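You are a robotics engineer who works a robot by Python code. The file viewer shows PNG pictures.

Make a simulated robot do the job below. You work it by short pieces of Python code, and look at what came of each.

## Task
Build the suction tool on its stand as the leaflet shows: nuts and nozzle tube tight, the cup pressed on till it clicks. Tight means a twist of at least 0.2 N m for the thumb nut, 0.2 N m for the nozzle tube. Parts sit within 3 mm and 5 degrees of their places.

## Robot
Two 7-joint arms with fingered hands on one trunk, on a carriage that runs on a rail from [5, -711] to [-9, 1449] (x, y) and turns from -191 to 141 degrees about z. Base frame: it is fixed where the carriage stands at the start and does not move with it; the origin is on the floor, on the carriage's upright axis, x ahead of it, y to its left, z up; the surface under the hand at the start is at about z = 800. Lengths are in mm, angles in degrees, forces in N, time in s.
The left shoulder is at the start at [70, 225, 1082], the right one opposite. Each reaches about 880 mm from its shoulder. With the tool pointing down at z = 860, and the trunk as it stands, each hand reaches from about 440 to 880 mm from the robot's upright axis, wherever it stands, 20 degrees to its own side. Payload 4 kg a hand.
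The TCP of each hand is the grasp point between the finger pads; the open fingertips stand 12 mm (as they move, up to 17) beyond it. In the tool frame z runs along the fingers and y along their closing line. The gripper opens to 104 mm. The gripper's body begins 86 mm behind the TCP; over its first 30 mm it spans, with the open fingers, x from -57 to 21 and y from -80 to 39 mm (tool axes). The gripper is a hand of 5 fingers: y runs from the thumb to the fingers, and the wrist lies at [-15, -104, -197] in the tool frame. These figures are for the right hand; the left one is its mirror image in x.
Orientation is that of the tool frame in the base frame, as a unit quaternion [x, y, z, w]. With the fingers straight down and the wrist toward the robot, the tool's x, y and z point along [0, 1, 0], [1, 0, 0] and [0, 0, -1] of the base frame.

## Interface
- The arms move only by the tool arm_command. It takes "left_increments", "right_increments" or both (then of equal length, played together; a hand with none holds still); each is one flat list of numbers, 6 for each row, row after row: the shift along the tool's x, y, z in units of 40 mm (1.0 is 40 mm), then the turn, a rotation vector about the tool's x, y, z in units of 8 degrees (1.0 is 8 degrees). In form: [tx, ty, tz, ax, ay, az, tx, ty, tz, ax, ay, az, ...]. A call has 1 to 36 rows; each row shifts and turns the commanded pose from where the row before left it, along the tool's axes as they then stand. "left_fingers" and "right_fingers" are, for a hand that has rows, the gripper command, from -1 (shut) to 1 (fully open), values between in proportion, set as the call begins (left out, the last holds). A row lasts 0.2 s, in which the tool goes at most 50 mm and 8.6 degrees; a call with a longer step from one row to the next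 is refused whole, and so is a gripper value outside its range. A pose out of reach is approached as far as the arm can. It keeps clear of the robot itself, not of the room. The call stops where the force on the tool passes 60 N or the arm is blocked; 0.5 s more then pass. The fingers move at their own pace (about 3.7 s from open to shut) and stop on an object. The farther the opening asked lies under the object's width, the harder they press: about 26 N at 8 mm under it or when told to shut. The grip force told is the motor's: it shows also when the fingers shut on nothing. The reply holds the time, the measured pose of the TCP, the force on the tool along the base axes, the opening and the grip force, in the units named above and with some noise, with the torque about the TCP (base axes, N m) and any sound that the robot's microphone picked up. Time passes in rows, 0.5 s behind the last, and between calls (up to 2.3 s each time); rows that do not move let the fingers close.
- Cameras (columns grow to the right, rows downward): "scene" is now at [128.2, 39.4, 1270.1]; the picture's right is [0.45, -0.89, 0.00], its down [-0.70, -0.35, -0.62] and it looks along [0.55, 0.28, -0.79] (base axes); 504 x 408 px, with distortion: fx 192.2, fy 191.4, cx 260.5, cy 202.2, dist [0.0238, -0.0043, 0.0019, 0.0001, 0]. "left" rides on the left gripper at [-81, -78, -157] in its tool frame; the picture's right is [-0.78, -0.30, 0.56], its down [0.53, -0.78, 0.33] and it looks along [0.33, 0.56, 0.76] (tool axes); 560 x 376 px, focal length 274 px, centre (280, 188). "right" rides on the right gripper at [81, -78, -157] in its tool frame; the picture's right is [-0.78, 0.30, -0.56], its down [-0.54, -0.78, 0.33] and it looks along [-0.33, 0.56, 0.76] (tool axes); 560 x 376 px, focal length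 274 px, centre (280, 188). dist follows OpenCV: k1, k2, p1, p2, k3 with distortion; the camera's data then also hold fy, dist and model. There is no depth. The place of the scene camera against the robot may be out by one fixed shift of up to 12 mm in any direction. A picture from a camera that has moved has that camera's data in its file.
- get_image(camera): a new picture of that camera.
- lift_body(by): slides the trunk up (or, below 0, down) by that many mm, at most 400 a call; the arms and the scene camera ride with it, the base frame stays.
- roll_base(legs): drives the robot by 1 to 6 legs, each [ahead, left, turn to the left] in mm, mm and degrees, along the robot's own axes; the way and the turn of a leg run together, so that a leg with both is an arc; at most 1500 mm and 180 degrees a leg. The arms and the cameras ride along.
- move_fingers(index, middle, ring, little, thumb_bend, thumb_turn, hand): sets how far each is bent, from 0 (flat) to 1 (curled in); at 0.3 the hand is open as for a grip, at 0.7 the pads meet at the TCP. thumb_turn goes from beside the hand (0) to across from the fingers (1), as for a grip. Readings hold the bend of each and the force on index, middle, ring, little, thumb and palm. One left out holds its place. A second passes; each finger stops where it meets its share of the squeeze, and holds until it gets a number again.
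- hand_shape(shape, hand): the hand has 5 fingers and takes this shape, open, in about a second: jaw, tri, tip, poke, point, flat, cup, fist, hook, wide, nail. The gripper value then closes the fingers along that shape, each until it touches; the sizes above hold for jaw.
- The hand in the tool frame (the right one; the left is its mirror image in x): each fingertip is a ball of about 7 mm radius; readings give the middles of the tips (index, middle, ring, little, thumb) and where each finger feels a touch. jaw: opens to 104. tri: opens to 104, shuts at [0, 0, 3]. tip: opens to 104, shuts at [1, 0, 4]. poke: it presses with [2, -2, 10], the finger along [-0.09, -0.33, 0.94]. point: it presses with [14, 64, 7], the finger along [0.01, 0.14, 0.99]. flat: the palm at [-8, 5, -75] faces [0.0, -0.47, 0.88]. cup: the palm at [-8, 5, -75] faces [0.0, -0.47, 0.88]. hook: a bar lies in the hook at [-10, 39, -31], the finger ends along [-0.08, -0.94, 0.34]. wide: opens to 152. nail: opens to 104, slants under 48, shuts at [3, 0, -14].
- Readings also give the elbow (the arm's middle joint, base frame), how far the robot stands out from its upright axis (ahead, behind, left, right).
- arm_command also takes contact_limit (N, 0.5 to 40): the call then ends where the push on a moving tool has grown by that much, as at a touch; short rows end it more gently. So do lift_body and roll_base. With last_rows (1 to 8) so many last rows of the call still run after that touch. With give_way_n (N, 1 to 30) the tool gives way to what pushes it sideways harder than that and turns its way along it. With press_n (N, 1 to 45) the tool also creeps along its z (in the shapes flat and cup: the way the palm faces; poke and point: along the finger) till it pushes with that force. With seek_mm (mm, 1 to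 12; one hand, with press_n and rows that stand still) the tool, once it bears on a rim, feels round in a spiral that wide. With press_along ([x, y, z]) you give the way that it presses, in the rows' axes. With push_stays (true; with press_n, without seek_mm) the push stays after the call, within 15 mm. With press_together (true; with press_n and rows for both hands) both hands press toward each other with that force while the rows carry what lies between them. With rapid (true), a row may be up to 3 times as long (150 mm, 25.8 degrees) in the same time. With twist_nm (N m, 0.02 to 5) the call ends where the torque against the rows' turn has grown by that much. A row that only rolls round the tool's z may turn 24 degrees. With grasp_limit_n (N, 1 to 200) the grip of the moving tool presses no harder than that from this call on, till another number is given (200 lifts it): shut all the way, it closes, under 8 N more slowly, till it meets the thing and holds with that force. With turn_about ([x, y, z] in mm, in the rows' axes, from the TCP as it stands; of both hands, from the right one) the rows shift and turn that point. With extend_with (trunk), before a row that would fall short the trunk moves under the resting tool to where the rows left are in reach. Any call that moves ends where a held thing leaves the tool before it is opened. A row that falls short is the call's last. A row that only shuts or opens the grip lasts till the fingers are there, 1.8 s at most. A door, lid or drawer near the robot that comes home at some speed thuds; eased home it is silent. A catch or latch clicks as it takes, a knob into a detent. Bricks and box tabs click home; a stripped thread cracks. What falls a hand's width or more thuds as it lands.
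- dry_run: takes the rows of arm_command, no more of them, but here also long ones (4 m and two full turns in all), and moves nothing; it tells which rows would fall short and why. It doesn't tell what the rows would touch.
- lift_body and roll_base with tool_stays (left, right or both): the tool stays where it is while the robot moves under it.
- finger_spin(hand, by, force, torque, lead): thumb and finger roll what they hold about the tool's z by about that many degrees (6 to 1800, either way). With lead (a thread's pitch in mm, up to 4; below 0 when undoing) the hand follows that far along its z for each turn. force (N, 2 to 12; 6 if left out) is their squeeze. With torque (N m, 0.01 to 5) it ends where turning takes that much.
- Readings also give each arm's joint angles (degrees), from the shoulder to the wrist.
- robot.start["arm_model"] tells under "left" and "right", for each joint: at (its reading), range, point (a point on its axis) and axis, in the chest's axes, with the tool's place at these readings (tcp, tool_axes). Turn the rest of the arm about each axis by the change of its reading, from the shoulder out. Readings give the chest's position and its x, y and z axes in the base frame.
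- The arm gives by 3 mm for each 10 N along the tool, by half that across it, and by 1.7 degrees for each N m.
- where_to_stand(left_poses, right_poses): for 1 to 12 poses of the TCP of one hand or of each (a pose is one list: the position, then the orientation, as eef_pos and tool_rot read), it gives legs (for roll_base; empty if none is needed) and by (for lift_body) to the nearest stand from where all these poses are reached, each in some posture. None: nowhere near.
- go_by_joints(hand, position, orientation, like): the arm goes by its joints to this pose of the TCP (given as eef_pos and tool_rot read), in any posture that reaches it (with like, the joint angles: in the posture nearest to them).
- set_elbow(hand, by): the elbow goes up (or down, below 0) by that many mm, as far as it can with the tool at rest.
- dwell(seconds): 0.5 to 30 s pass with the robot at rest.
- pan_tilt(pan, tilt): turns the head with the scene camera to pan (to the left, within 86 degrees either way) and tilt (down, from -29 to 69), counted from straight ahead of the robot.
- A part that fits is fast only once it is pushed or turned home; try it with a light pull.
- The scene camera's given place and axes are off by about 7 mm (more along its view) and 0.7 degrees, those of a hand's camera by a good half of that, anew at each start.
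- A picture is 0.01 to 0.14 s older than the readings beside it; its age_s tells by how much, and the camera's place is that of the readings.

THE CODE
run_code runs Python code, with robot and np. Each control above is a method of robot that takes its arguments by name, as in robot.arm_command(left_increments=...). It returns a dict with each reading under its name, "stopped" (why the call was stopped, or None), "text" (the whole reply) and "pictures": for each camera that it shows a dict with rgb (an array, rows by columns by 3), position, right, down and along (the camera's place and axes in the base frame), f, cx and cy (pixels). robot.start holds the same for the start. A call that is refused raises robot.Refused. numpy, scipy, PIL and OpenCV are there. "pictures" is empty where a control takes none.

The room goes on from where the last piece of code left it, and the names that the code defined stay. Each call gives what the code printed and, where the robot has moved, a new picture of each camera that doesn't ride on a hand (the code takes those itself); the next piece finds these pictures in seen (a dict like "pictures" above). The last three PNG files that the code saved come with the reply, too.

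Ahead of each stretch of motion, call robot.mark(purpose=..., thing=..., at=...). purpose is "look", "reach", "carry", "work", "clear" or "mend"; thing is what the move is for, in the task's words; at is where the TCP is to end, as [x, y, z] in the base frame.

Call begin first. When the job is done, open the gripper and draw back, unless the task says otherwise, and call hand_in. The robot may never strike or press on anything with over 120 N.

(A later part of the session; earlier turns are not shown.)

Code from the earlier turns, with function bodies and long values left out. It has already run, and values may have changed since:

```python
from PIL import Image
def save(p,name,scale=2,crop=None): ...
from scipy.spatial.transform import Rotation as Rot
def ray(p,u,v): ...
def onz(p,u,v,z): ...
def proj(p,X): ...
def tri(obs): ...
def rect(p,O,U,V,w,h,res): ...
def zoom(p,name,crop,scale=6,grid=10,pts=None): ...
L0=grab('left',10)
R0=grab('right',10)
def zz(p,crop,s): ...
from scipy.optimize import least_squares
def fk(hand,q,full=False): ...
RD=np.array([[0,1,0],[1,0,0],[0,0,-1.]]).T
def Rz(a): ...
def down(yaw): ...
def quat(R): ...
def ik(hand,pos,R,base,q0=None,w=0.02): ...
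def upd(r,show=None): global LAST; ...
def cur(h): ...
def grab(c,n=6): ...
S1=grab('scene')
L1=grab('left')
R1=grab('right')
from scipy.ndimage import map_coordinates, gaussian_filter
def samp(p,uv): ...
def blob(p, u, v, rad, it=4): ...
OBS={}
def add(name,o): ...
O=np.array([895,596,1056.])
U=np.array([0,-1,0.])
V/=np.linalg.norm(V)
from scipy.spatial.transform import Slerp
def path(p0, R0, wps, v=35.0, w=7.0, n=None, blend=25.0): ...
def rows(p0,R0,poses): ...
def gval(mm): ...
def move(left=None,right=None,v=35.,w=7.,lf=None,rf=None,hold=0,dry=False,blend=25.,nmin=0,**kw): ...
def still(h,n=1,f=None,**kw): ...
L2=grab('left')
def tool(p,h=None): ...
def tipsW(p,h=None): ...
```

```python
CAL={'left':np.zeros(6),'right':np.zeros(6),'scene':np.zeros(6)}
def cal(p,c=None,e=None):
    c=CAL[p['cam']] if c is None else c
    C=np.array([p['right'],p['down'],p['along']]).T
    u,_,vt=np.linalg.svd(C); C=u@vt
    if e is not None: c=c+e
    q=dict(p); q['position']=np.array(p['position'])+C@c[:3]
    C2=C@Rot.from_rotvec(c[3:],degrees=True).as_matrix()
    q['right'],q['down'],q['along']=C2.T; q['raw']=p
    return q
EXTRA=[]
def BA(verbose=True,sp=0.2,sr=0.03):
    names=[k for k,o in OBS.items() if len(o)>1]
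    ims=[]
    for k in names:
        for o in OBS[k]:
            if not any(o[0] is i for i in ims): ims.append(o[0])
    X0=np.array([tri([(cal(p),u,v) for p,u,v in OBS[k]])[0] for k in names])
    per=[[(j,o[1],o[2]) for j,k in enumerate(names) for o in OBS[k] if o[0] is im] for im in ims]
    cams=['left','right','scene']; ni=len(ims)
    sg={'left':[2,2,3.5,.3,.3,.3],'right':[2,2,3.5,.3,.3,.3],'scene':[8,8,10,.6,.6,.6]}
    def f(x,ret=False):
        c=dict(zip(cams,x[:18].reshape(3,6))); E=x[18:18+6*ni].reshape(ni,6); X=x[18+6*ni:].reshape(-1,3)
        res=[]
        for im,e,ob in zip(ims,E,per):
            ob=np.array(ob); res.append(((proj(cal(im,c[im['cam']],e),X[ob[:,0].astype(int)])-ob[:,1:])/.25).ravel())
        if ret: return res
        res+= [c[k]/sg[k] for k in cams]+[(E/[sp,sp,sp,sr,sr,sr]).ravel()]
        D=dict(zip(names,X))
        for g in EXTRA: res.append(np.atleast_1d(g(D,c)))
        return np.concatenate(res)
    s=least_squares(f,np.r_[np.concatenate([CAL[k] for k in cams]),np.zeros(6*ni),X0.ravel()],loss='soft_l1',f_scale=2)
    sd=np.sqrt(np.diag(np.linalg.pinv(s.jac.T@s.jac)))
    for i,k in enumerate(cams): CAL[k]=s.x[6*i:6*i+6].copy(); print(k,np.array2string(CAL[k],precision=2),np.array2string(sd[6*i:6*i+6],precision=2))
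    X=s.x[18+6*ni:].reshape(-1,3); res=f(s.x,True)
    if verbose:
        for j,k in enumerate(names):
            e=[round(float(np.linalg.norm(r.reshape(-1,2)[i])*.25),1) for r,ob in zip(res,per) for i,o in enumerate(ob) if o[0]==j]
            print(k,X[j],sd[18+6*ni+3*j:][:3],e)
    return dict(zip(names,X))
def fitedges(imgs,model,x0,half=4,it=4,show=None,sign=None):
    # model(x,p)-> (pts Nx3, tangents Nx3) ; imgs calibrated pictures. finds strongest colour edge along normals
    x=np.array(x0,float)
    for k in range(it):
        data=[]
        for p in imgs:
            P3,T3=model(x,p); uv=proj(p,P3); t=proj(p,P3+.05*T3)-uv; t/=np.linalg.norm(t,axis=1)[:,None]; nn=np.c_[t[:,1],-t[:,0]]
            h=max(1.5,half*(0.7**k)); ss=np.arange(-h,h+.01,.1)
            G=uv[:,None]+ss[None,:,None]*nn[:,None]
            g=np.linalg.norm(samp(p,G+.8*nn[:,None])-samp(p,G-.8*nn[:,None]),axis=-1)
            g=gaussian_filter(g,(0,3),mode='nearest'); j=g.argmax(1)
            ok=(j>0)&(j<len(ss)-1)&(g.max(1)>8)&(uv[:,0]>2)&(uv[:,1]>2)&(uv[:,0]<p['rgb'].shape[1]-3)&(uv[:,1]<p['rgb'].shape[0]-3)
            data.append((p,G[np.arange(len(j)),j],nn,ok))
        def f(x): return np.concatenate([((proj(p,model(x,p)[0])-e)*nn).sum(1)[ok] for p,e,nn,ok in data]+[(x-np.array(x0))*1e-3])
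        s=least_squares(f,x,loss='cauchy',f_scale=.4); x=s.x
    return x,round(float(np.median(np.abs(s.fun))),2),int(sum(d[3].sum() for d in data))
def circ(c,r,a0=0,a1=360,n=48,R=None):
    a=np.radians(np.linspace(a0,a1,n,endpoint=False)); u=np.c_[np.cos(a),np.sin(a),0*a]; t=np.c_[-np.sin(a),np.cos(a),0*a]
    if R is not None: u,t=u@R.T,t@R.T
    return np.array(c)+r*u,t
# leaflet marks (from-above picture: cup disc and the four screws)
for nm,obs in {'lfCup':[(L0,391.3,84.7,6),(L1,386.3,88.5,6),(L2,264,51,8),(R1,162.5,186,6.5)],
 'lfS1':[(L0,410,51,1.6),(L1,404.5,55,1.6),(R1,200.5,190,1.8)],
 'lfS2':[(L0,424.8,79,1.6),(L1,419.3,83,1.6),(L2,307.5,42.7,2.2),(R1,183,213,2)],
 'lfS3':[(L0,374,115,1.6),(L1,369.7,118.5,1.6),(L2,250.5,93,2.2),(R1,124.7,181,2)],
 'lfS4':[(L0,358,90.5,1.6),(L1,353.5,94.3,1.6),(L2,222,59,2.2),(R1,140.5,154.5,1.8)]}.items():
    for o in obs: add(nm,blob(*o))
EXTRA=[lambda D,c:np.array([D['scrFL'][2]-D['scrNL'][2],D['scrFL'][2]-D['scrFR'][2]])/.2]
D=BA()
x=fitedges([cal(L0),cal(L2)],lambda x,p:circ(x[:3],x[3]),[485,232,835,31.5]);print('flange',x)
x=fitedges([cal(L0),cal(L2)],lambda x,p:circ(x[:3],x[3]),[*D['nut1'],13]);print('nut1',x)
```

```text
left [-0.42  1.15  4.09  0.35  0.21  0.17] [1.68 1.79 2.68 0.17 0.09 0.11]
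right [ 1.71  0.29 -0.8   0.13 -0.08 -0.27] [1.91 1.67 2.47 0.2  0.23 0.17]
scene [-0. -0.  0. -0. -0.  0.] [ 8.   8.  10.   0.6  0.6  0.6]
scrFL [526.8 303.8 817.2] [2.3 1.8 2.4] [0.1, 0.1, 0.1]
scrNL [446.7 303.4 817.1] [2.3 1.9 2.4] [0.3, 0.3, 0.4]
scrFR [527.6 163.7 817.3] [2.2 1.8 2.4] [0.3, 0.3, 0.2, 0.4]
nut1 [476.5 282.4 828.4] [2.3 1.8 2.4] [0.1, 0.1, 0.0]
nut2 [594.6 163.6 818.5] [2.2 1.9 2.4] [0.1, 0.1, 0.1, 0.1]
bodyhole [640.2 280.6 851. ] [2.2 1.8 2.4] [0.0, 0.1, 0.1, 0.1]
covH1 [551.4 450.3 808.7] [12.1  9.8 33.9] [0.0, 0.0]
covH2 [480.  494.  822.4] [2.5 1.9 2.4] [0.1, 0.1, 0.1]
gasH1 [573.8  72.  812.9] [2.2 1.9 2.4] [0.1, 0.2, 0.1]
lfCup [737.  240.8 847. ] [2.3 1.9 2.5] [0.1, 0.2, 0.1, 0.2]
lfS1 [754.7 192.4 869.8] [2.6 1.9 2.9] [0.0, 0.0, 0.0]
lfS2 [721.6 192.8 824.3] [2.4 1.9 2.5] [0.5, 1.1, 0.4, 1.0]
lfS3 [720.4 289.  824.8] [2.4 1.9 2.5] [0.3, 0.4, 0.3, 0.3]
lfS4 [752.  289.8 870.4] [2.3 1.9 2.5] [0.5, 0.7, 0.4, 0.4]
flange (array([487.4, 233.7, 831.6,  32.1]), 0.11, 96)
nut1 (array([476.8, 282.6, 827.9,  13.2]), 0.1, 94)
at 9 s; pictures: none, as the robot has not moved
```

```python
r=move(left=[([477.3,283.2,826],down(0))],v=20)
L3=grab('left')
for nm,rad in [('scrFL',7),('scrNL',8),('scrFR',7),('scrNR',10),('nut1',4),('nut2',3)]:
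    if nm=='scrNR': X=np.array([447.3,163.3,817.2])
    else: X=D[nm]
    print(nm,proj(cal(L3),X))
save(L3,'b.png',2)
zoom(cal(L3),'a.png',(220,170,360,310),7,pts=np.r_[tipsW(L3),circ([476.8,282.6,828],13,n=16)[0],circ([476.8,282.6,816],13,n=16)[0]]);
```

```text
t 10.6 stopped: None
  * left_touch [[-0.2, 28.9, 7.1], None, None, None, None]
  * left joints allow a turn about the tool's z of [250.0, -80.0]
  left pos [478.7, 284.7, 826.2] ypr [-0.16 -0.49 -0.16] F [2.3, 0.0, 4.0] T [-0.04, -0.11, 0.01] open 49.9 grip 0.1
    ff [4.7, 0.1, 0.0, 0.0, 0.1, 0.0] tips [[0.5, 33.4, 3.9], [9.2, -3.4, -46.7], [26.0, -7.3, -55.1], [35.5, -7.6, -61.4], [-0.7, -31.8, 2.9]] q [74.1, 35.5, -85.4, 125.4, 39.2, -92.3, 87.1]
scrFL [250.2 202.2]
scrNL [279.5 298.8]
scrFR [406.9  89.8]
scrNR [498.9 181.1]
nut1 [281.2 240.5]
nut2 [359.4  41.3]
at 11 s; pictures: scene, b.png, a.png
```

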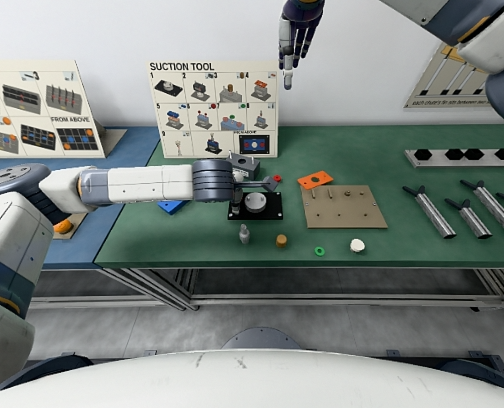

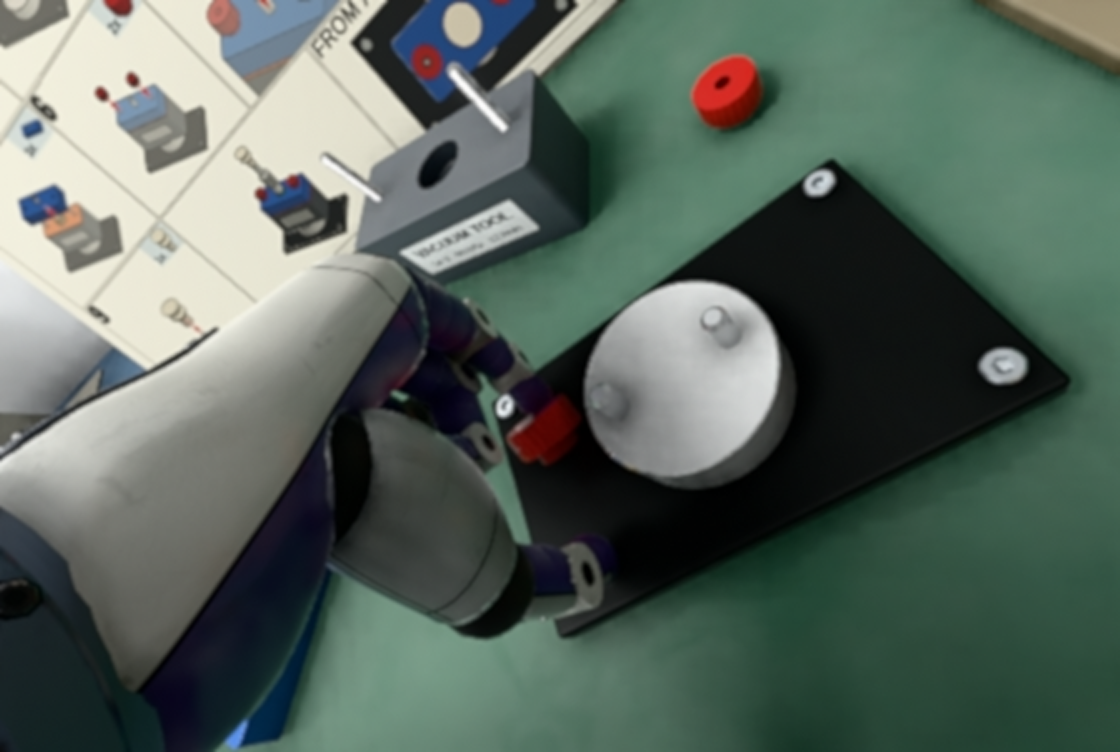

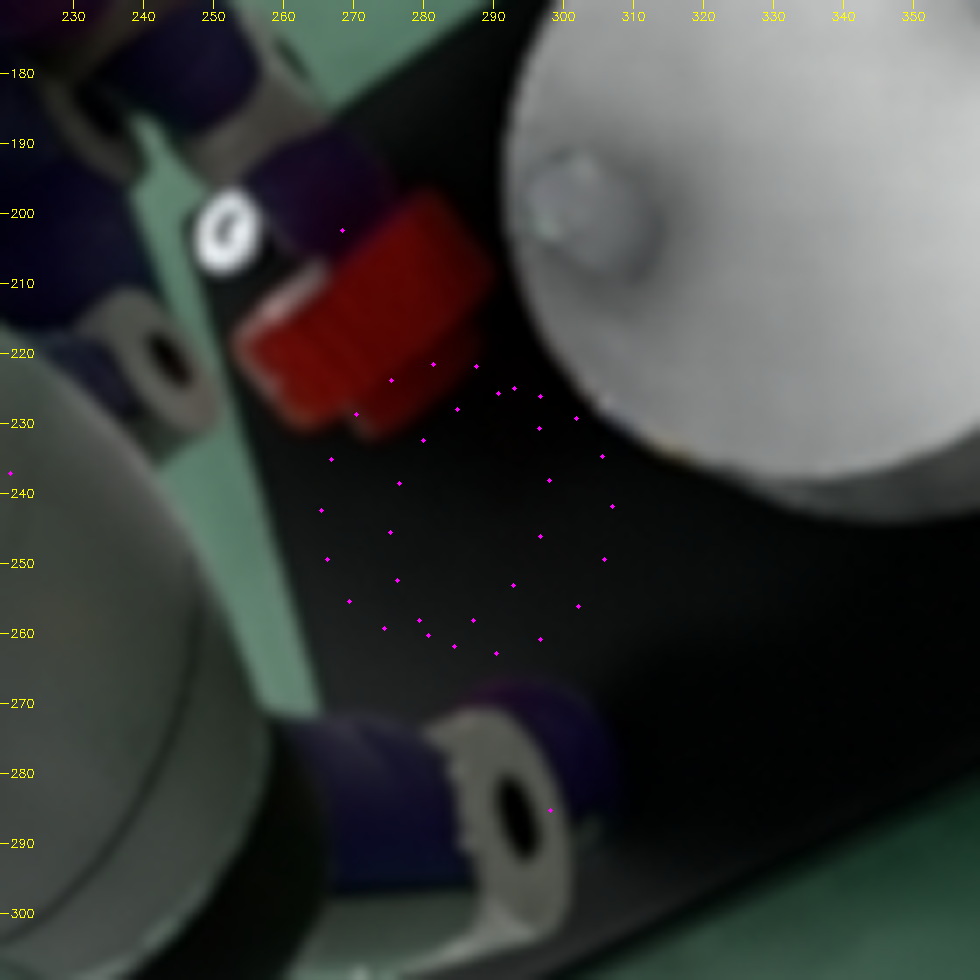

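```python
robot.mark(purpose='mend',thing='thumb nut on the stand',at=[490,284,852])
r=move(left=[([490,284,852],down(0))],v=30)
L4=grab('left')
save(L4,'b.png',2)
zoom(cal(L4),'a.png',(220,170,360,310),7,pts=tipsW(L4));
```

```text
t 11.4 stopped: None
  * left joints allow a turn about the tool's z of [240.0, -90.0]
  left pos [488.4, 281.7, 849.9] ypr [-0.16  0.49 -0.16] F [-0.1, -0.4, 0.0] T [0.04, 0.0, 0.02] open 45.4 grip 0.1
    ff [0.1, 0.0, 0.0, 0.0, 0.1, 0.0] tips [[0.1, 28.4, 3.5], [9.2, -3.4, -46.7], [26.0, -7.3, -55.1], [35.5, -7.6, -61.4], [-0.7, -31.8, 2.9]] q [77.4, 34.8, -83.4, 123.4, 44.5, -92.7, 85.2]
at 11 s; pictures: scene, b.png, a.png
```

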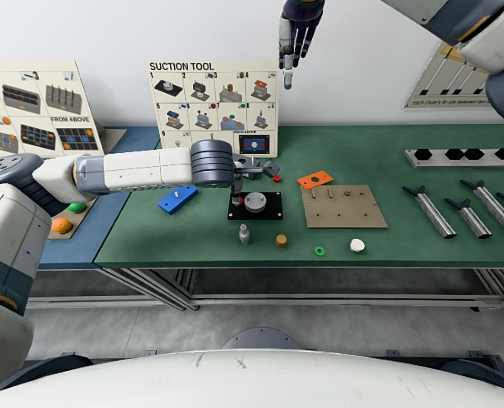

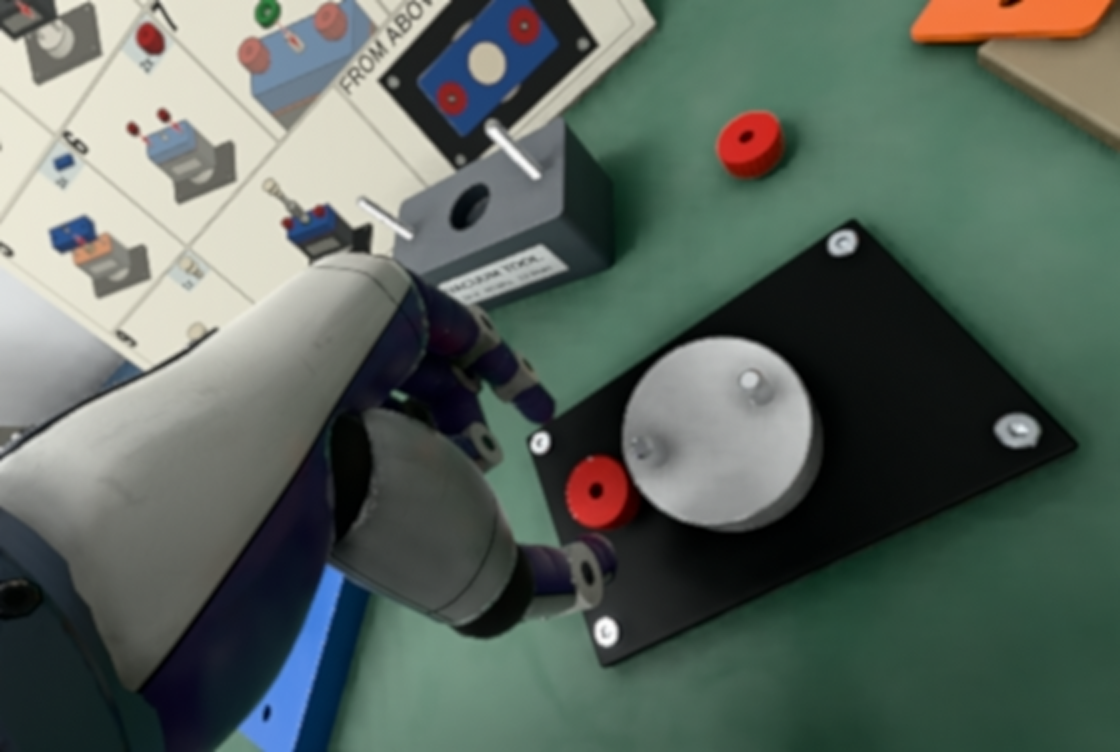

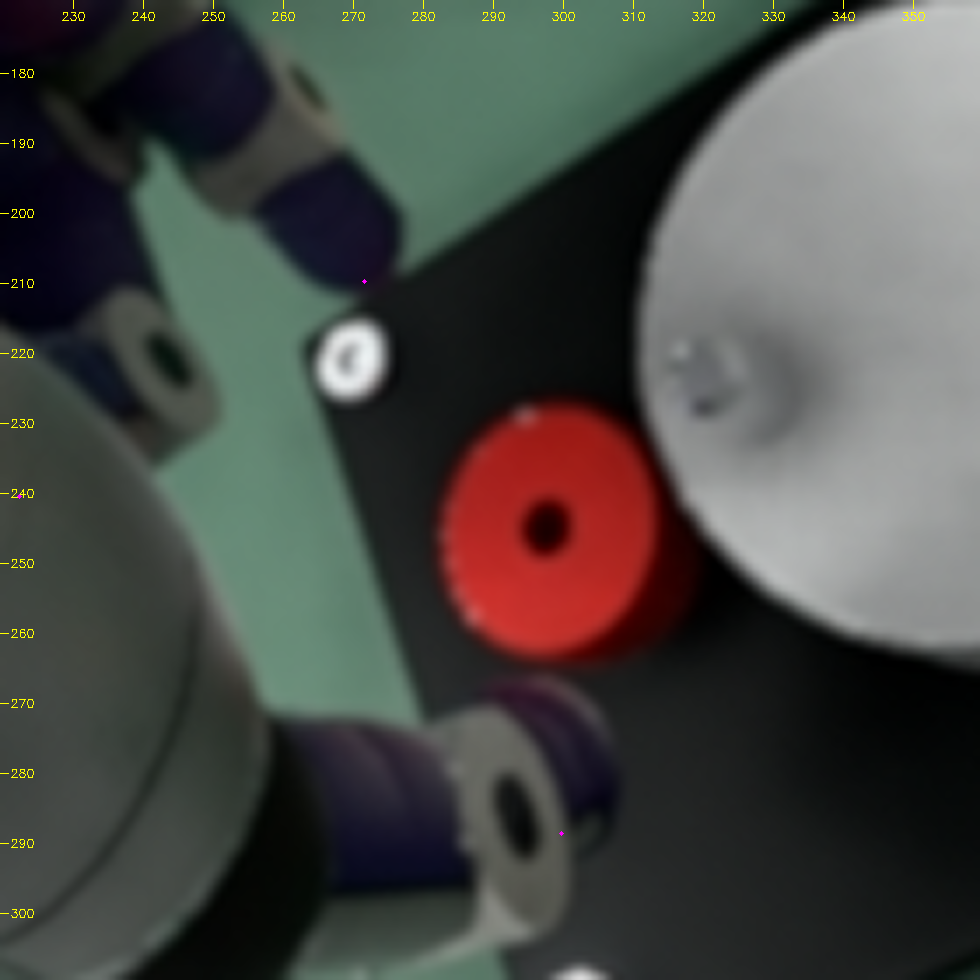

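```python
def addproj(p,items,Dd=None):
    for nm,rmm in items:
        X=(Dd or D)[nm]; q=cal(p); uv=proj(q,X); rad=rmm*q['f']/((X-q['position'])@q['along'])*.9
        o=blob(p,*uv,rad); add(nm,o); print(nm,np.array(o[1:])-uv,end='; ')
    print()
D['scrNR']=np.array([447.3,163.3,817.2])
addproj(L3,[('scrFL',6),('scrFR',6),('scrNR',6),('nut2',3),('bodyhole',13),('lfS3',2.5),('lfS4',2.5)])
addproj(L4,[('scrFL',6),('scrNL',6),('scrFR',6),('scrNR',6),('nut2',3),('bodyhole',13),('lfS3',2.5),('lfS4',2.5),('lfS2',2.5),('lfCup',10)])
D=BA()
x=fitedges([cal(L4)],lambda x,p:circ([x[0],x[1],D['nut1'][2]],x[2]),[*onz(cal(L4),297.5,245,D['nut1'][2])[:2],13]);print('nut1',x, onz(cal(L4),*blob(L4,297.5,245,3.5)[1:],D['nut1'][2]))
for p in (L0,L1,L2,L3,L4):
    t,R=tool(p); C=np.array([p['right'],p['down'],p['along']]).T
    print(np.array2string(R.T@(p['position']-t),precision=2),np.array2string(Rot.from_matrix(R.T@C).as_rotvec(degrees=True),precision=2))
```

```text
scrFL [-1.5 -0.3]; scrFR [-1.4 -3.7]; scrNR [2.3 1.3]; nut2 [ 1.2 -0.4]; bodyhole [1.5 0. ]; lfS3 [-3.  -4.5]; lfS4 [ 0.8 -0.2]; 
scrFL [-0.1 -1.6]; scrNL [ 1.8 -2. ]; scrFR [ 0.6 -2.4]; scrNR [ 1.4 -1.6]; nut2 [ 0.8 -1.8]; bodyhole [ 1.  -1.1]; lfS3 [-1.5 -0.1]; lfS4 [ 0.8 -1. ]; lfS2 [ 0.4 -1.5]; lfCup [ 0.4 -1.3]; 
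left [-0.21  2.35  3.86  0.42  0.31  0.09] [1.67 2.01 2.68 0.15 0.07 0.1 ]
right [ 2.36  0.11 -0.48  0.   -0.17 -0.37] [2.07 1.67 2.46 0.2  0.24 0.17]
scene [ 0. -0. -0. -0.  0.  0.] [ 8.   8.  10.   0.6  0.6  0.6]
scrFL [525.6 303.2 818. ] [2.3 1.9 2.3] [0.1, 0.1, 0.6, 0.9, 0.2]
scrNL [445.7 302.2 817.6] [2.3 1.9 2.4] [0.7, 0.7, 0.3, 0.8]
scrFR [526.7 163.2 818.3] [2.3 1.9 2.3] [0.2, 0.2, 0.5, 2.6, 0.2, 0.2]
nut1 [475.6 281.7 828.2] [2.3 1.9 2.4] [0.1, 0.1, 0.0]
nut2 [594.  162.7 818. ] [2.3 1.9 2.3] [0.1, 0.1, 0.3, 0.5, 0.3, 0.1]
bodyhole [639.8 280.  849.8] [2.3 1.9 2.3] [0.2, 0.2, 0.5, 0.7, 0.2, 0.1]
covH1 [550.4 449.5 808.2] [12.2  9.8 34. ] [0.1, 0.1]
covH2 [479.2 493.5 821.3] [2.5 2.  2.4] [0.1, 0.0, 0.0]
gasH1 [572.9  71.2 813.2] [2.3 2.  2.4] [0.1, 0.3, 0.1]
scrNR [447.1 161.6 811.1] [2.3 2.  3.1] [0.6, 0.4, 0.1]
lfCup [736.1 240.2 847. ] [2.4 1.9 2.4] [0.1, 0.2, 0.1, 0.0, 0.2]
lfS1 [753.5 191.9 870.2] [2.6 2.  2.8] [0.0, 0.0, 0.0]
lfS2 [720.6 192.1 824.6] [2.4 1.9 2.4] [0.5, 1.1, 0.3, 0.1, 0.8]
lfS3 [717.1 288.7 828.2] [2.4 2.  2.4] [0.2, 0.5, 1.6, 3.2, 1.7, 0.9]
lfS4 [751.7 289.2 869.5] [2.4 2.  2.4] [0.6, 0.8, 0.3, 0.3, 0.1, 0.6]
nut1 (array([489. , 280.2,  12.9]), 0.08, 48) [488.9 280.  828.2]
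[ -80.32  -79.02 -156.07] [ -38.76  -38.52 -143.57]
[ -79.84  -78.35 -155.  ] [ -38.71  -38.43 -143.58]
[ -80.55  -77.56 -156.61] [ -38.69  -38.37 -143.58]
[ -82.57  -78.54 -156.04] [ -38.64  -38.53 -143.53]
[ -82.56  -76.3  -156.32] [ -38.69  -38.49 -143.61]
at 11 s; pictures: none, as the robot has not moved
```

```python
MNT={'left':(np.array([-81,-78,-157.]),Rot.from_rotvec([-38.65,-38.48,-143.56],degrees=True).as_matrix()),
     'right':(np.array([81,-78,-157.]),Rot.from_rotvec([-38.65,38.48,143.56],degrees=True).as_matrix())}
def T0(p):
    if 'T0' not in p:
        C=np.array([p['right'],p['down'],p['along']]).T; u,_,vt=np.linalg.svd(C); C=u@vt
        if p['cam']=='scene': p['T0']=(np.array(p['position'],float),C)
        else:
            m,M=MNT[p['cam']]; t,R=tool(p); Rm=Rot.from_matrix([C@M.T,R]).mean(weights=[2,1]).as_matrix()
            p['T0']=((t+np.array(p['position'])-Rm@m)/2,Rm)
    return p['T0']
def TT(p,e=None):
    t,R=T0(p); e=p.get('E',np.zeros(6)) if e is None else e
    return t+e[:3],Rot.from_rotvec(e[3:],degrees=True).as_matrix()@R
def cal(p,c=None,e=None,T=None):
    c=CAL[p['cam']] if c is None else c
    t,R=T or TT(p,e)
    if p['cam']!='scene': m,M=MNT[p['cam']]; t,R=t+R@m,R@M
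    p.setdefault('_f',p['rgb'].astype(float)) if '_f' not in p else None
    q=dict(p); q['position']=t+R@c[:3]; q['right'],q['down'],q['along']=(R@Rot.from_rotvec(c[3:],degrees=True).as_matrix()).T; q['raw']=p
    return q
def BA(verbose=True,sp=0.55,sr=0.06):
    names=[k for k,o in OBS.items() if len(o)>1]
    ims=[]
    for k in names:
        for o in OBS[k]:
            if not any(o[0] is i for i in ims): ims.append(o[0])
    X0=np.array([tri([(cal(p),u,v) for p,u,v in OBS[k]])[0] for k in names])
    per=[np.array([(j,o[1],o[2]) for j,k in enumerate(names) for o in OBS[k] if o[0] is im]) for im in ims]
    cams=['left','right','scene']; ni=len(ims)
    sg={'left':[2,2,3.5,.3,.3,.3],'right':[2,2,3.5,.3,.3,.3],'scene':[8,8,10,.6,.6,.6]}
    def f(x,ret=False):
        c=dict(zip(cams,x[:18].reshape(3,6))); E=x[18:18+6*ni].reshape(ni,6); X=x[18+6*ni:].reshape(-1,3)
        res=[((proj(cal(im,c[im['cam']],e),X[ob[:,0].astype(int)])-ob[:,1:])/.25).ravel() for im,e,ob in zip(ims,E,per)]
        if ret: return res
        res+= [c[k]/sg[k] for k in cams]+[(E/[sp,sp,sp,sr,sr,sr]).ravel()]
        Dd=dict(zip(names,X))
        for g in EXTRA: res.append(np.atleast_1d(g(Dd,c)))
        return np.concatenate(res)
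    s=least_squares(f,np.r_[np.concatenate([CAL[k] for k in cams]),np.concatenate([i.get('E',np.zeros(6)) for i in ims]),X0.ravel()],loss='soft_l1',f_scale=2,max_nfev=25)
    sd=np.sqrt(np.diag(np.linalg.pinv(s.jac.T@s.jac)))
    for i,k in enumerate(cams): CAL[k]=s.x[6*i:6*i+6].copy(); print(k,np.array2string(CAL[k],precision=2),np.array2string(sd[6*i:6*i+6],precision=2))
    for i,im in enumerate(ims): im['E']=s.x[18+6*i:24+6*i].copy()
    X=s.x[18+6*ni:].reshape(-1,3); res=f(s.x,True)
    if verbose:
        print('E',[np.array2string(im['E'],precision=2) for im in ims])
        for j,k in enumerate(names):
            e=[round(float(np.linalg.norm(r.reshape(-1,2)[i])*.25),1) for r,ob in zip(res,per) for i,o in enumerate(ob) if o[0]==j]
            print(k,X[j],sd[18+6*ni+3*j:][:3],e)
    return dict(zip(names,X))
def circobs(p,X,r,half=4,R=None):
    q=cal(p); uv=proj(q,X); rp=r*q['f']/((X-q['position'])@q['along'])
    if not(0<uv[0]<q['rgb'].shape[1] and 0<uv[1]<q['rgb'].shape[0]): return None
    Rr=np.eye(3) if R is None else R
    x,e,n=fitedges([q],lambda x,p:circ(X+Rr@[x[0],x[1],0],x[2],R=R,n=36),[0,0,r],half=min(half,rp*.7),it=5)
    if n<22 or e>.3 or abs(x[2]-r)>max(1.2,r*.08): return None
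    return (p,*proj(q,X+Rr@[x[0],x[1],0])),x,e,n
RAD={'scrFL':6,'scrNL':6,'scrFR':6,'scrNR':6,'nut2':3,'bodyhole':13.5,'flange':31.5,'gasH1':3.5,'gasH2':3.5,'gasC':14.5,'covH1':3.3,'covH2':3.3}
def addcirc(p,names,half=4,quiet=False):
    for nm in names:
        o=circobs(p,D[nm],RAD[nm],half)
        if o is None:
            OBS[nm]=[x for x in OBS.get(nm,[]) if x[0] is not p]
            if not quiet: print(nm,'-',end='; ')
        else:
            add(nm,o[0])
            if not quiet: print(nm,o[1],o[2],end='; ')
    print()
D['flange']=np.array([486.6,233,831.6]); D['scrNR']=np.array([446.6,162.5,817]); D['covH1']=onz(cal(L0),341.6,243.7,821.3); D['gasH2']=onz(cal(R0),128.8,275.5,811); D['gasC']=(D['gasH1']+D['gasH2'])/2
for k in ('lfS1','lfS2','lfS3','lfS4'): OBS.pop(k,None)
addcirc(L0,['scrFL','scrNL','scrFR','flange','bodyhole'])
addcirc(L1,['scrFL','scrNL','scrFR','flange','bodyhole'])
addcirc(L2,['scrFL','scrNL','scrFR','scrNR','flange','bodyhole'])
addcirc(L3,['scrFL','scrFR','scrNR','flange','bodyhole'])
addcirc(L4,['scrFL','scrNL','scrFR','scrNR','flange','bodyhole'])
addcirc(R1,['scrFR','bodyhole'])
addproj(L4,[('covH2',3.3)])
EXTRA=[lambda D,c:np.array([D['scrFL'][2]-D['scrNL'][2],D['scrFL'][2]-D['scrFR'][2],D['scrFL'][2]-D['scrNR'][2],D['covH1'][2]-D['covH2'][2]])/.2]
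D.update(BA())
```

```text
scrFL [-0.  -0.3  5.2] 0.09; scrNL [0.2 0.6 4.9] 0.1; scrFR [-0.7  0.4  5.1] 0.11; flange [ 0.1 -0.6 32.2] 0.09; bodyhole [ 0.4 -0.7 13. ] 0.07; 
scrFL [ 0.1 -0.7  5.1] 0.01; scrNL [0.3 0.1 4.9] 0.09; scrFR [-1.  -0.4  4.9] 0.1; flange [ 0.1 -1.1 32.3] 0.09; bodyhole [ 0.6 -1.3 12.9] 0.09; 
scrFL [-0.8 -1.1  5. ] 0.09; scrNL [-0.2 -0.2  4.8] 0.09; scrFR [-1.4  0.2  4.9] 0.2; scrNR -; flange [-0.1  0.1 32. ] 0.08; bodyhole [ 0.5 -0.  12.8] 0.1; 
scrFL -; scrFR -; scrNR -; flange [-0.5  0.7 31.9] 0.11; bodyhole [ 0.3  0.6 12.7] 0.11; 
scrFL -; scrNL -; scrFR [-1.6  0.2  4.8] 0.2; scrNR -; flange [-0.3 -0.  31.9] 0.09; bodyhole [ 0.5 -0.  12.8] 0.09; 
scrFR -; bodyhole [ 0.6 -1.  13.5] 0.01; 
covH2 [0.6 0.2]; 
Traceback (most recent call last):
  File "code15", line 79, in <module>
    D.update(BA())
             ~~^^
  File "code15", line 40, in BA
    s=least_squares(f,np.r_[np.concatenate([CAL[k] for k in cams]),np.concatenate([i.get('E',np.zeros(6)) for i in ims]),X0.ravel()],loss='soft_l1',f_scale=2,max_nfev=25)
  File "code15", line 38, in f
    for g in EXTRA: res.append(np.atleast_1d(g(Dd,c)))
                                             ~^^^^^^
  File "code15", line 78, in <lambda>
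    EXTRA=[lambda D,c:np.array([D['scrFL'][2]-D['scrNL'][2],D['scrFL'][2]-D['scrFR'][2],D['scrFL'][2]-D['scrNR'][2],D['covH1'][2]-D['covH2'][2]])/.2]
                                                                                                      ~^^^^^^^^^
KeyError: 'scrNR'
at 11 s; pictures: none, as the robot has not moved
```

```python
for k in ('scrFL','scrNL','scrFR','scrNR'): RAD[k]=5
RAD['bodyhole']=13
for p in (L0,L1,L2,L3,L4,R1): addcirc(p,['scrFL','scrNL','scrFR','scrNR'] if p is not L3 else ['scrFL','scrFR','scrNR'])
D.update(BA())
q=cal(L4)
x=fitedges([q],lambda x,p:circ([x[0],x[1],D['nut1'][2]],x[2]),[*onz(q,297.5,245,D['nut1'][2])[:2],13]);print('nut1',x, TT(L4)[0])
```

```text
scrFL [-0.  -0.3  5.2] 0.08; scrNL [0.2 0.6 4.9] 0.1; scrFR [-0.7  0.4  5.1] 0.11; scrNR -; 
scrFL [ 0.1 -0.7  5.1] 0.01; scrNL [0.3 0.1 4.9] 0.09; scrFR [-1.  -0.4  4.9] 0.1; scrNR -; 
scrFL [-0.8 -1.1  5. ] 0.1; scrNL [-0.2 -0.2  4.8] 0.09; scrFR [-1.4  0.2  4.9] 0.19; scrNR [-0.5  0.4  4.7] 0.1; 
scrFL [-1.8 -0.7  4.6] 0.2; scrFR [-2.4  1.1  4.7] 0.11; scrNR [-1.   1.2  4.6] 0.11; 
scrFL [-1.1 -1.4  4.8] 0.1; scrNL [-0.3 -0.6  4.7] 0.1; scrFR [-1.7  0.2  4.8] 0.2; scrNR [-0.6  0.4  4.7] 0.14; 
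scrFL -; scrNL -; scrFR [ 0.5 -0.2  4.6] 0.12; scrNR -; 
left [0.02 0.38 3.18 0.18 0.19 0.23] [1.69 1.71 2.69 0.18 0.11 0.13]
right [ 0.81  0.18 -1.81  0.    0.07 -0.33] [1.77 1.68 2.48 0.22 0.23 0.2 ]
scene [ 0.  0.  0. -0. -0. -0.] [ 8.   8.  10.   0.6  0.6  0.6]
E ['[ 0.04 -0.36  0.16 -0.02 -0.    0.01]', '[ 0.06  0.05 -0.07  0.   -0.    0.02]', '[-0.08  0.19 -0.19 -0.   -0.01 -0.02]', '[ 0.11 -0.24  0.04 -0.01 -0.   -0.  ]', '[-0.11  0.42 -0.    0.03  0.02 -0.02]', '[-0.19  0.03  0.06 -0.    0.01  0.01]', '[ 0.17 -0.07  0.   -0.   -0.01 -0.  ]']
scrFL [526.1 302.9 816.9] [2.3 1.9 2.4] [0.1, 0.1, 0.1, 0.1, 0.1]
scrNL [446.1 302.6 816.9] [2.2 1.9 2.4] [0.1, 0.1, 0.1, 0.1]
scrFR [526.5 162.9 816.9] [2.2 1.9 2.4] [0.1, 0.2, 0.1, 0.0, 0.1, 0.1]
nut1 [475.8 281.4 829.2] [2.2 1.8 2.4] [0.1, 0.1, 0.0]
nut2 [593.7 162.8 819.4] [2.2 1.9 2.4] [0.1, 0.1, 0.0, 0.0, 0.0, 0.0]
bodyhole [639.8 279.5 851. ] [2.2 1.9 2.4] [0.1, 0.0, 0.0, 0.0, 0.1, 0.1]
covH1 [545.9 445.7 822.9] [2.5 1.9 2.5] [0.0, 0.0]
covH2 [479.2 493.5 822.9] [2.5 1.9 2.5] [0.1, 0.0, 0.1, 0.1]
gasH1 [573.   71.3 813.5] [2.2 1.9 2.4] [0.0, 0.1, 0.0]
scrNR [446.5 162.6 816.9] [2.1 1.9 2.4] [0.1, 0.0, 0.1]
lfCup [735.9 240.1 847.6] [2.4 2.  2.5] [0.0, 0.0, 0.1, 0.0, 0.0]
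flange [486.5 232.7 833.1] [2.2 1.8 2.4] [0.1, 0.1, 0.1, 0.0, 0.0]
nut1 (array([488.7, 280.9,  13. ]), 0.09, 48) [489.1 281.4 849.6]
at 11 s; pictures: none, as the robot has not moved
```

```python
def rel(h,d,dR=None,**kw):
    p,R=cur(h); return move(**{h:[(p+np.array(d,float),R if dR is None else dR@R)]},**kw)
robot.mark(purpose='reach',thing='thumb nut on the stand',at=[489,281,825])
p,R=cur('left')
r=move(left=[(p+[0.3,-0.2,-31],down(0))],v=4,contact_limit=2)
L5=grab('left')
print(TT(L5)[0])
zoom(cal(L5),'a.png',(220,170,360,310),7,pts=np.r_[tipsW(L5),circ([488.7,280.9,829.2],13,n=16)[0],circ([488.7,280.9,817.2],13,n=16)[0]]);
```

```text
t 13.9 stopped: stopped in row 9 (left hand): the force on the tool changed by as much as was asked; the commanded pose now lies on the row's line, as far along as the tool got
  * left joints allow a turn about the tool's z of [240.0, -90.0]
  * stopped in row 9 (left hand) the force on the tool changed by as much as was asked; the commanded pose now lies on the row's line, as far along as the tool got
  left pos [489.4, 283.8, 822.4] ypr [-0.24 -0.08  0.08] F [-0.7, 0.4, 0.3] T [0.01, -0.02, 0.0] open 47.0 grip 0.1
    ff [0.3, 0.1, 0.0, 0.0, 0.0, 0.1] tips [[-0.6, 29.5, 3.3], [9.2, -3.4, -46.7], [26.0, -7.3, -55.1], [35.5, -7.6, -61.4], [-0.7, -31.8, 2.9]] q [74.2, 35.4, -85.5, 123.2, 39.7, -90.6, 85.8]
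[489.8 284.2 822. ]
at 14 s; pictures: scene, a.png
```

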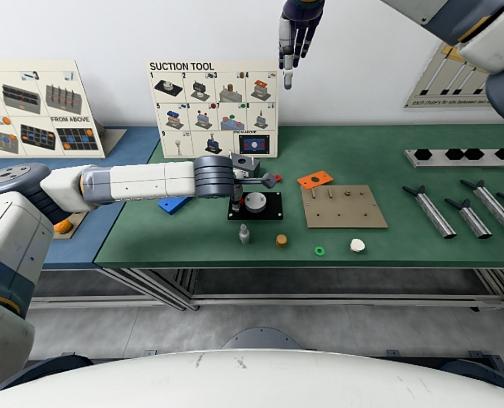

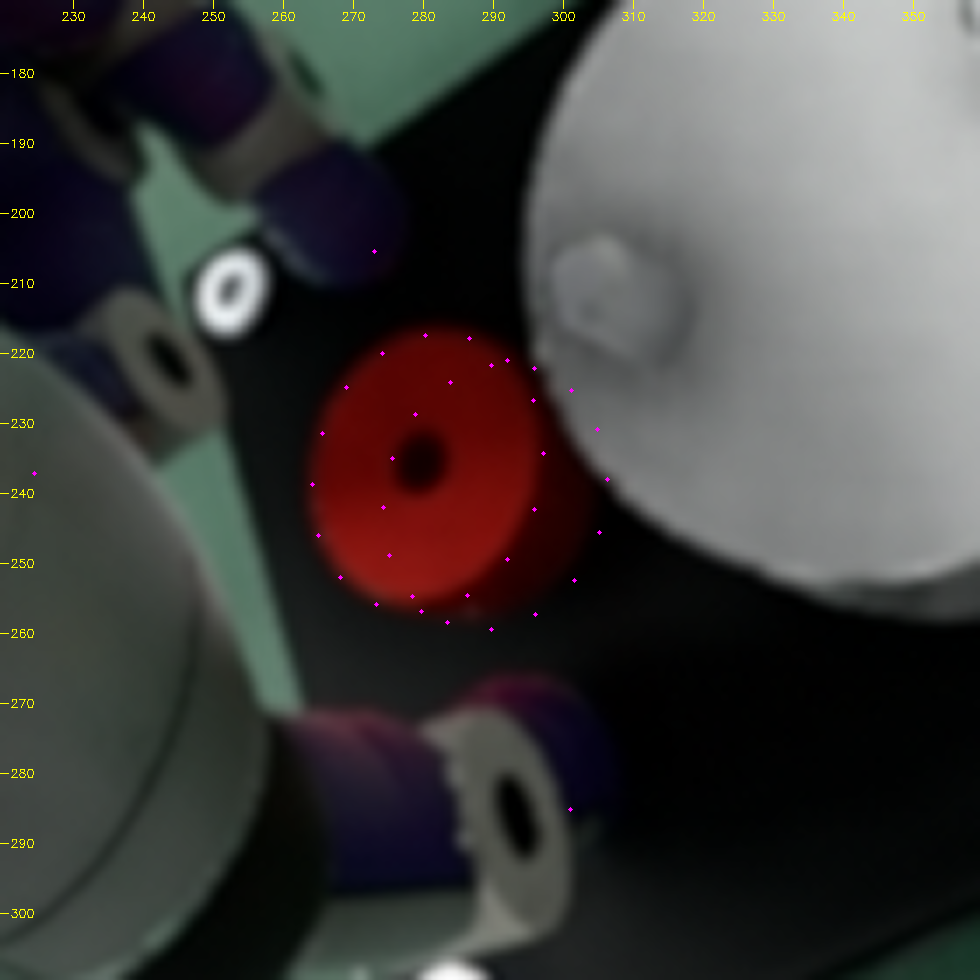

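```python
def localize(p,names,half=4,quiet=True):
    p['E']=np.zeros(6); addcirc(p,names,half,quiet)
    ob=[(D[k],o[1],o[2],k) for k in names for o in OBS.get(k,[]) if o[0] is p]
    def f(e): 
        q=cal(p,e=e); return np.concatenate([(proj(q,X)-[u,v])/.25 for X,u,v,k in ob]+[e/[.55,.55,.55,.06,.06,.06]])
    s=least_squares(f,np.zeros(6),loss='soft_l1'); p['E']=s.x
    t,R=TT(p); print('loc',[(o[3],round(float(np.linalg.norm(s.fun[2*i:2*i+2]))/4,1)) for i,o in enumerate(ob)],'E',np.array2string(s.x,precision=2),'TCP',t,'ypr',np.array2string(Rot.from_matrix(R@RD.T).as_euler('ZYX',degrees=True),precision=2))
    return t,R
t,R=localize(L5,['scrFL','scrFR','scrNR','scrNL','flange','nut2'])
q=cal(L5)
x=fitedges([q],lambda x,p:circ([x[0],x[1],D['nut1'][2]],x[2]),[488.7,280.9,13]);print('nut1',x, R.T@(np.r_[x[0][:2],829.2]-t))
```

```text
loc [('scrFL', 0.1), ('scrFR', 0.1), ('scrNR', 0.1), ('scrNL', 0.0), ('flange', 0.1), ('nut2', 0.1)] E [-0.81 -0.15  0.16 -0.02 -0.    0.04] TCP [489.  284.1 822.2] ypr [-0.13 -0.13 -0.  ]
nut1 (array([488.8, 280.9,  12.9]), 0.08, 47) [-3.1 -0.2 -7. ]
at 14 s; pictures: none, as the robot has not moved
```

```python
r=rel('left',[0.6,-1.5,4.5],lf=35)
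L6=grab('left')
t,R=localize(L6,['scrFL','scrFR','scrNR','scrNL','flange','nut2'])
x=fitedges([cal(L6)],lambda x,p:circ([x[0],x[1],D['nut1'][2]],x[2]),[488.7,280.9,13]);print('nut1',x, R.T@(np.r_[x[0][:2],829.2]-t))
zoom(cal(L6),'a.png',(220,170,360,310),7,pts=tipsW(L6));
```

```text
t 14.6 stopped: None
  * left joints allow a turn about the tool's z of [240.0, -90.0]
  left pos [488.7, 282.3, 826.5] ypr [-0.24  0.    0.  ] F [0.1, -0.6, 0.0] T [-0.01, -0.01, 0.01] open 36.2 grip 0.1
    ff [0.1, 0.0, 0.0, 0.1, 0.0, 0.1] tips [[0.2, 21.7, 4.6], [9.2, -3.4, -47.7], [25.1, -7.0, -55.5], [35.5, -7.6, -61.4], [-0.7, -24.2, 1.8]] q [74.7, 35.0, -85.0, 123.0, 40.4, -91.1, 85.7]

loc [('scrFL', 0.1), ('scrFR', 0.2), ('scrNR', 0.1), ('scrNL', 0.2), ('flange', 0.1), ('nut2', 0.1)] E [ 0.28 -0.85  0.33 -0.02 -0.01  0.03] TCP [489.9 282.  827. ] ypr [-0.12  0.01 -0.08]
nut1 (array([490.5, 280.9,  12.9]), 0.12, 48) [-1.1  0.6 -2.2]
at 15 s; pictures: scene, a.png
```

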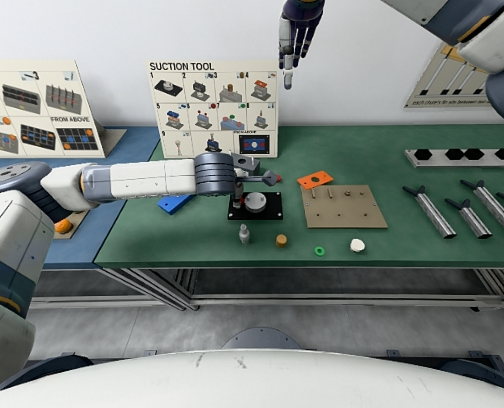

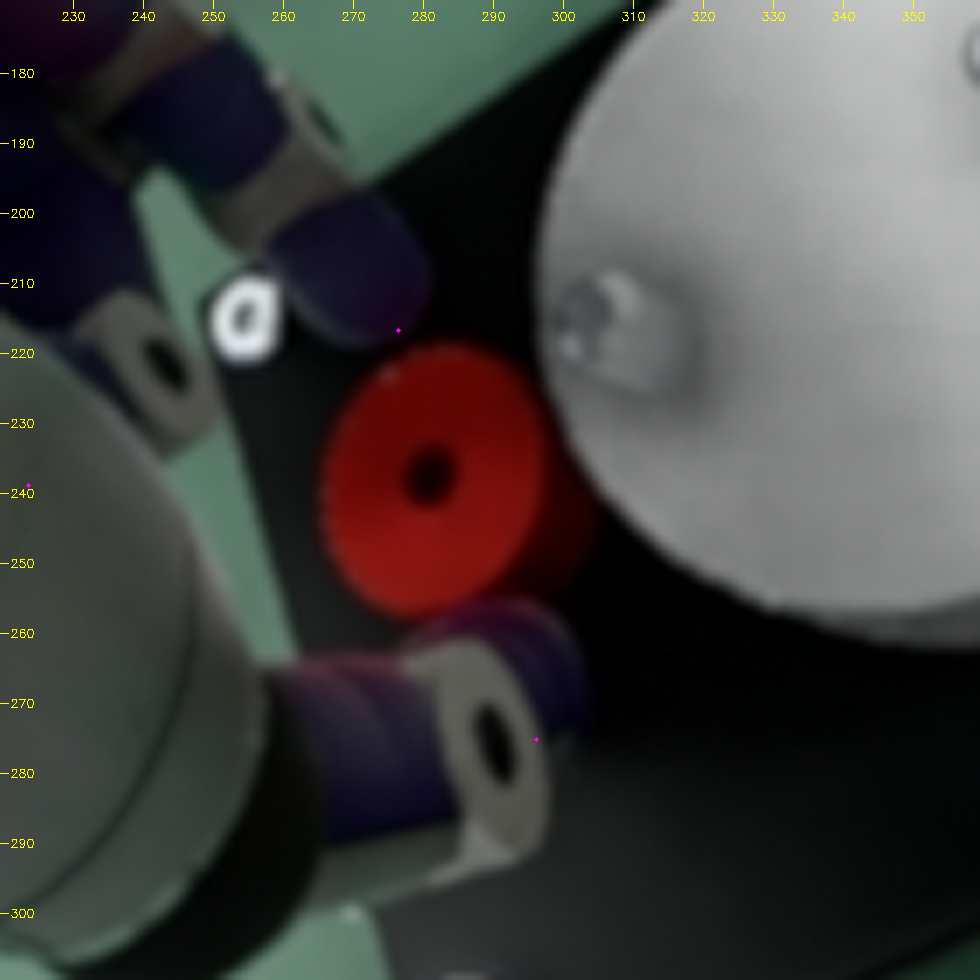

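```python
r=still('left',2,f=0,grasp_limit_n=8)
L7=grab('left')
t,R=localize(L7,['scrFL','scrFR','scrNR','scrNL','flange','nut2'])
x=fitedges([cal(L7)],lambda x,p:circ([x[0],x[1],D['nut1'][2]],x[2]),[491,280.9,13]);print('nut1',x, R.T@(np.r_[x[0][:2],829.2]-t))
tp=np.array([a for a in r.get('left_touch',[]) if a is not None])@R.T+t
zoom(cal(L7),'a.png',(220,170,360,310),7,pts=np.r_[np.array(r['left_fingertips'])@R.T+t,tp]);
```

```text
t 16.2 stopped: None
  * left_mean force [0.0, -0.34, -0.09]
  * left_touch [[-2.0, 10.8, 4.4], None, None, None, [-1.8, -14.4, 3.0]]
  * right_mean force [-0.15, -0.14, 0.05]
  * left joints allow a turn about the tool's z of [240.0, -90.0]
  left pos [488.8, 282.4, 826.4] ypr [-0.24  0.08  0.08] F [0.6, -0.3, -0.1] T [-0.01, 0.0, 0.01] open 16.9 grip 7.4
    ff [8.3, 0.0, 0.0, 0.0, 8.1, 0.0] tips [[-1.0, 15.2, 4.3], [8.8, -3.2, -54.6], [24.8, -7.3, -61.7], [36.3, -6.5, -68.2], [-0.3, -19.0, 2.9]] q [74.7, 35.0, -85.0, 123.0, 40.4, -91.1, 85.7]

loc [('scrFL', 0.0), ('scrFR', 0.2), ('scrNR', 0.1), ('scrNL', 0.2), ('flange', 0.1), ('nut2', 0.1)] E [ 0.33 -0.83  0.38 -0.03 -0.02  0.02] TCP [489.9 282.1 826.9] ypr [-0.13  0.02 -0.06]
nut1 (array([492.1, 279.5,  13. ]), 0.16, 35) [-2.5  2.2 -2.3]
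at 16 s; pictures: scene, a.png
```

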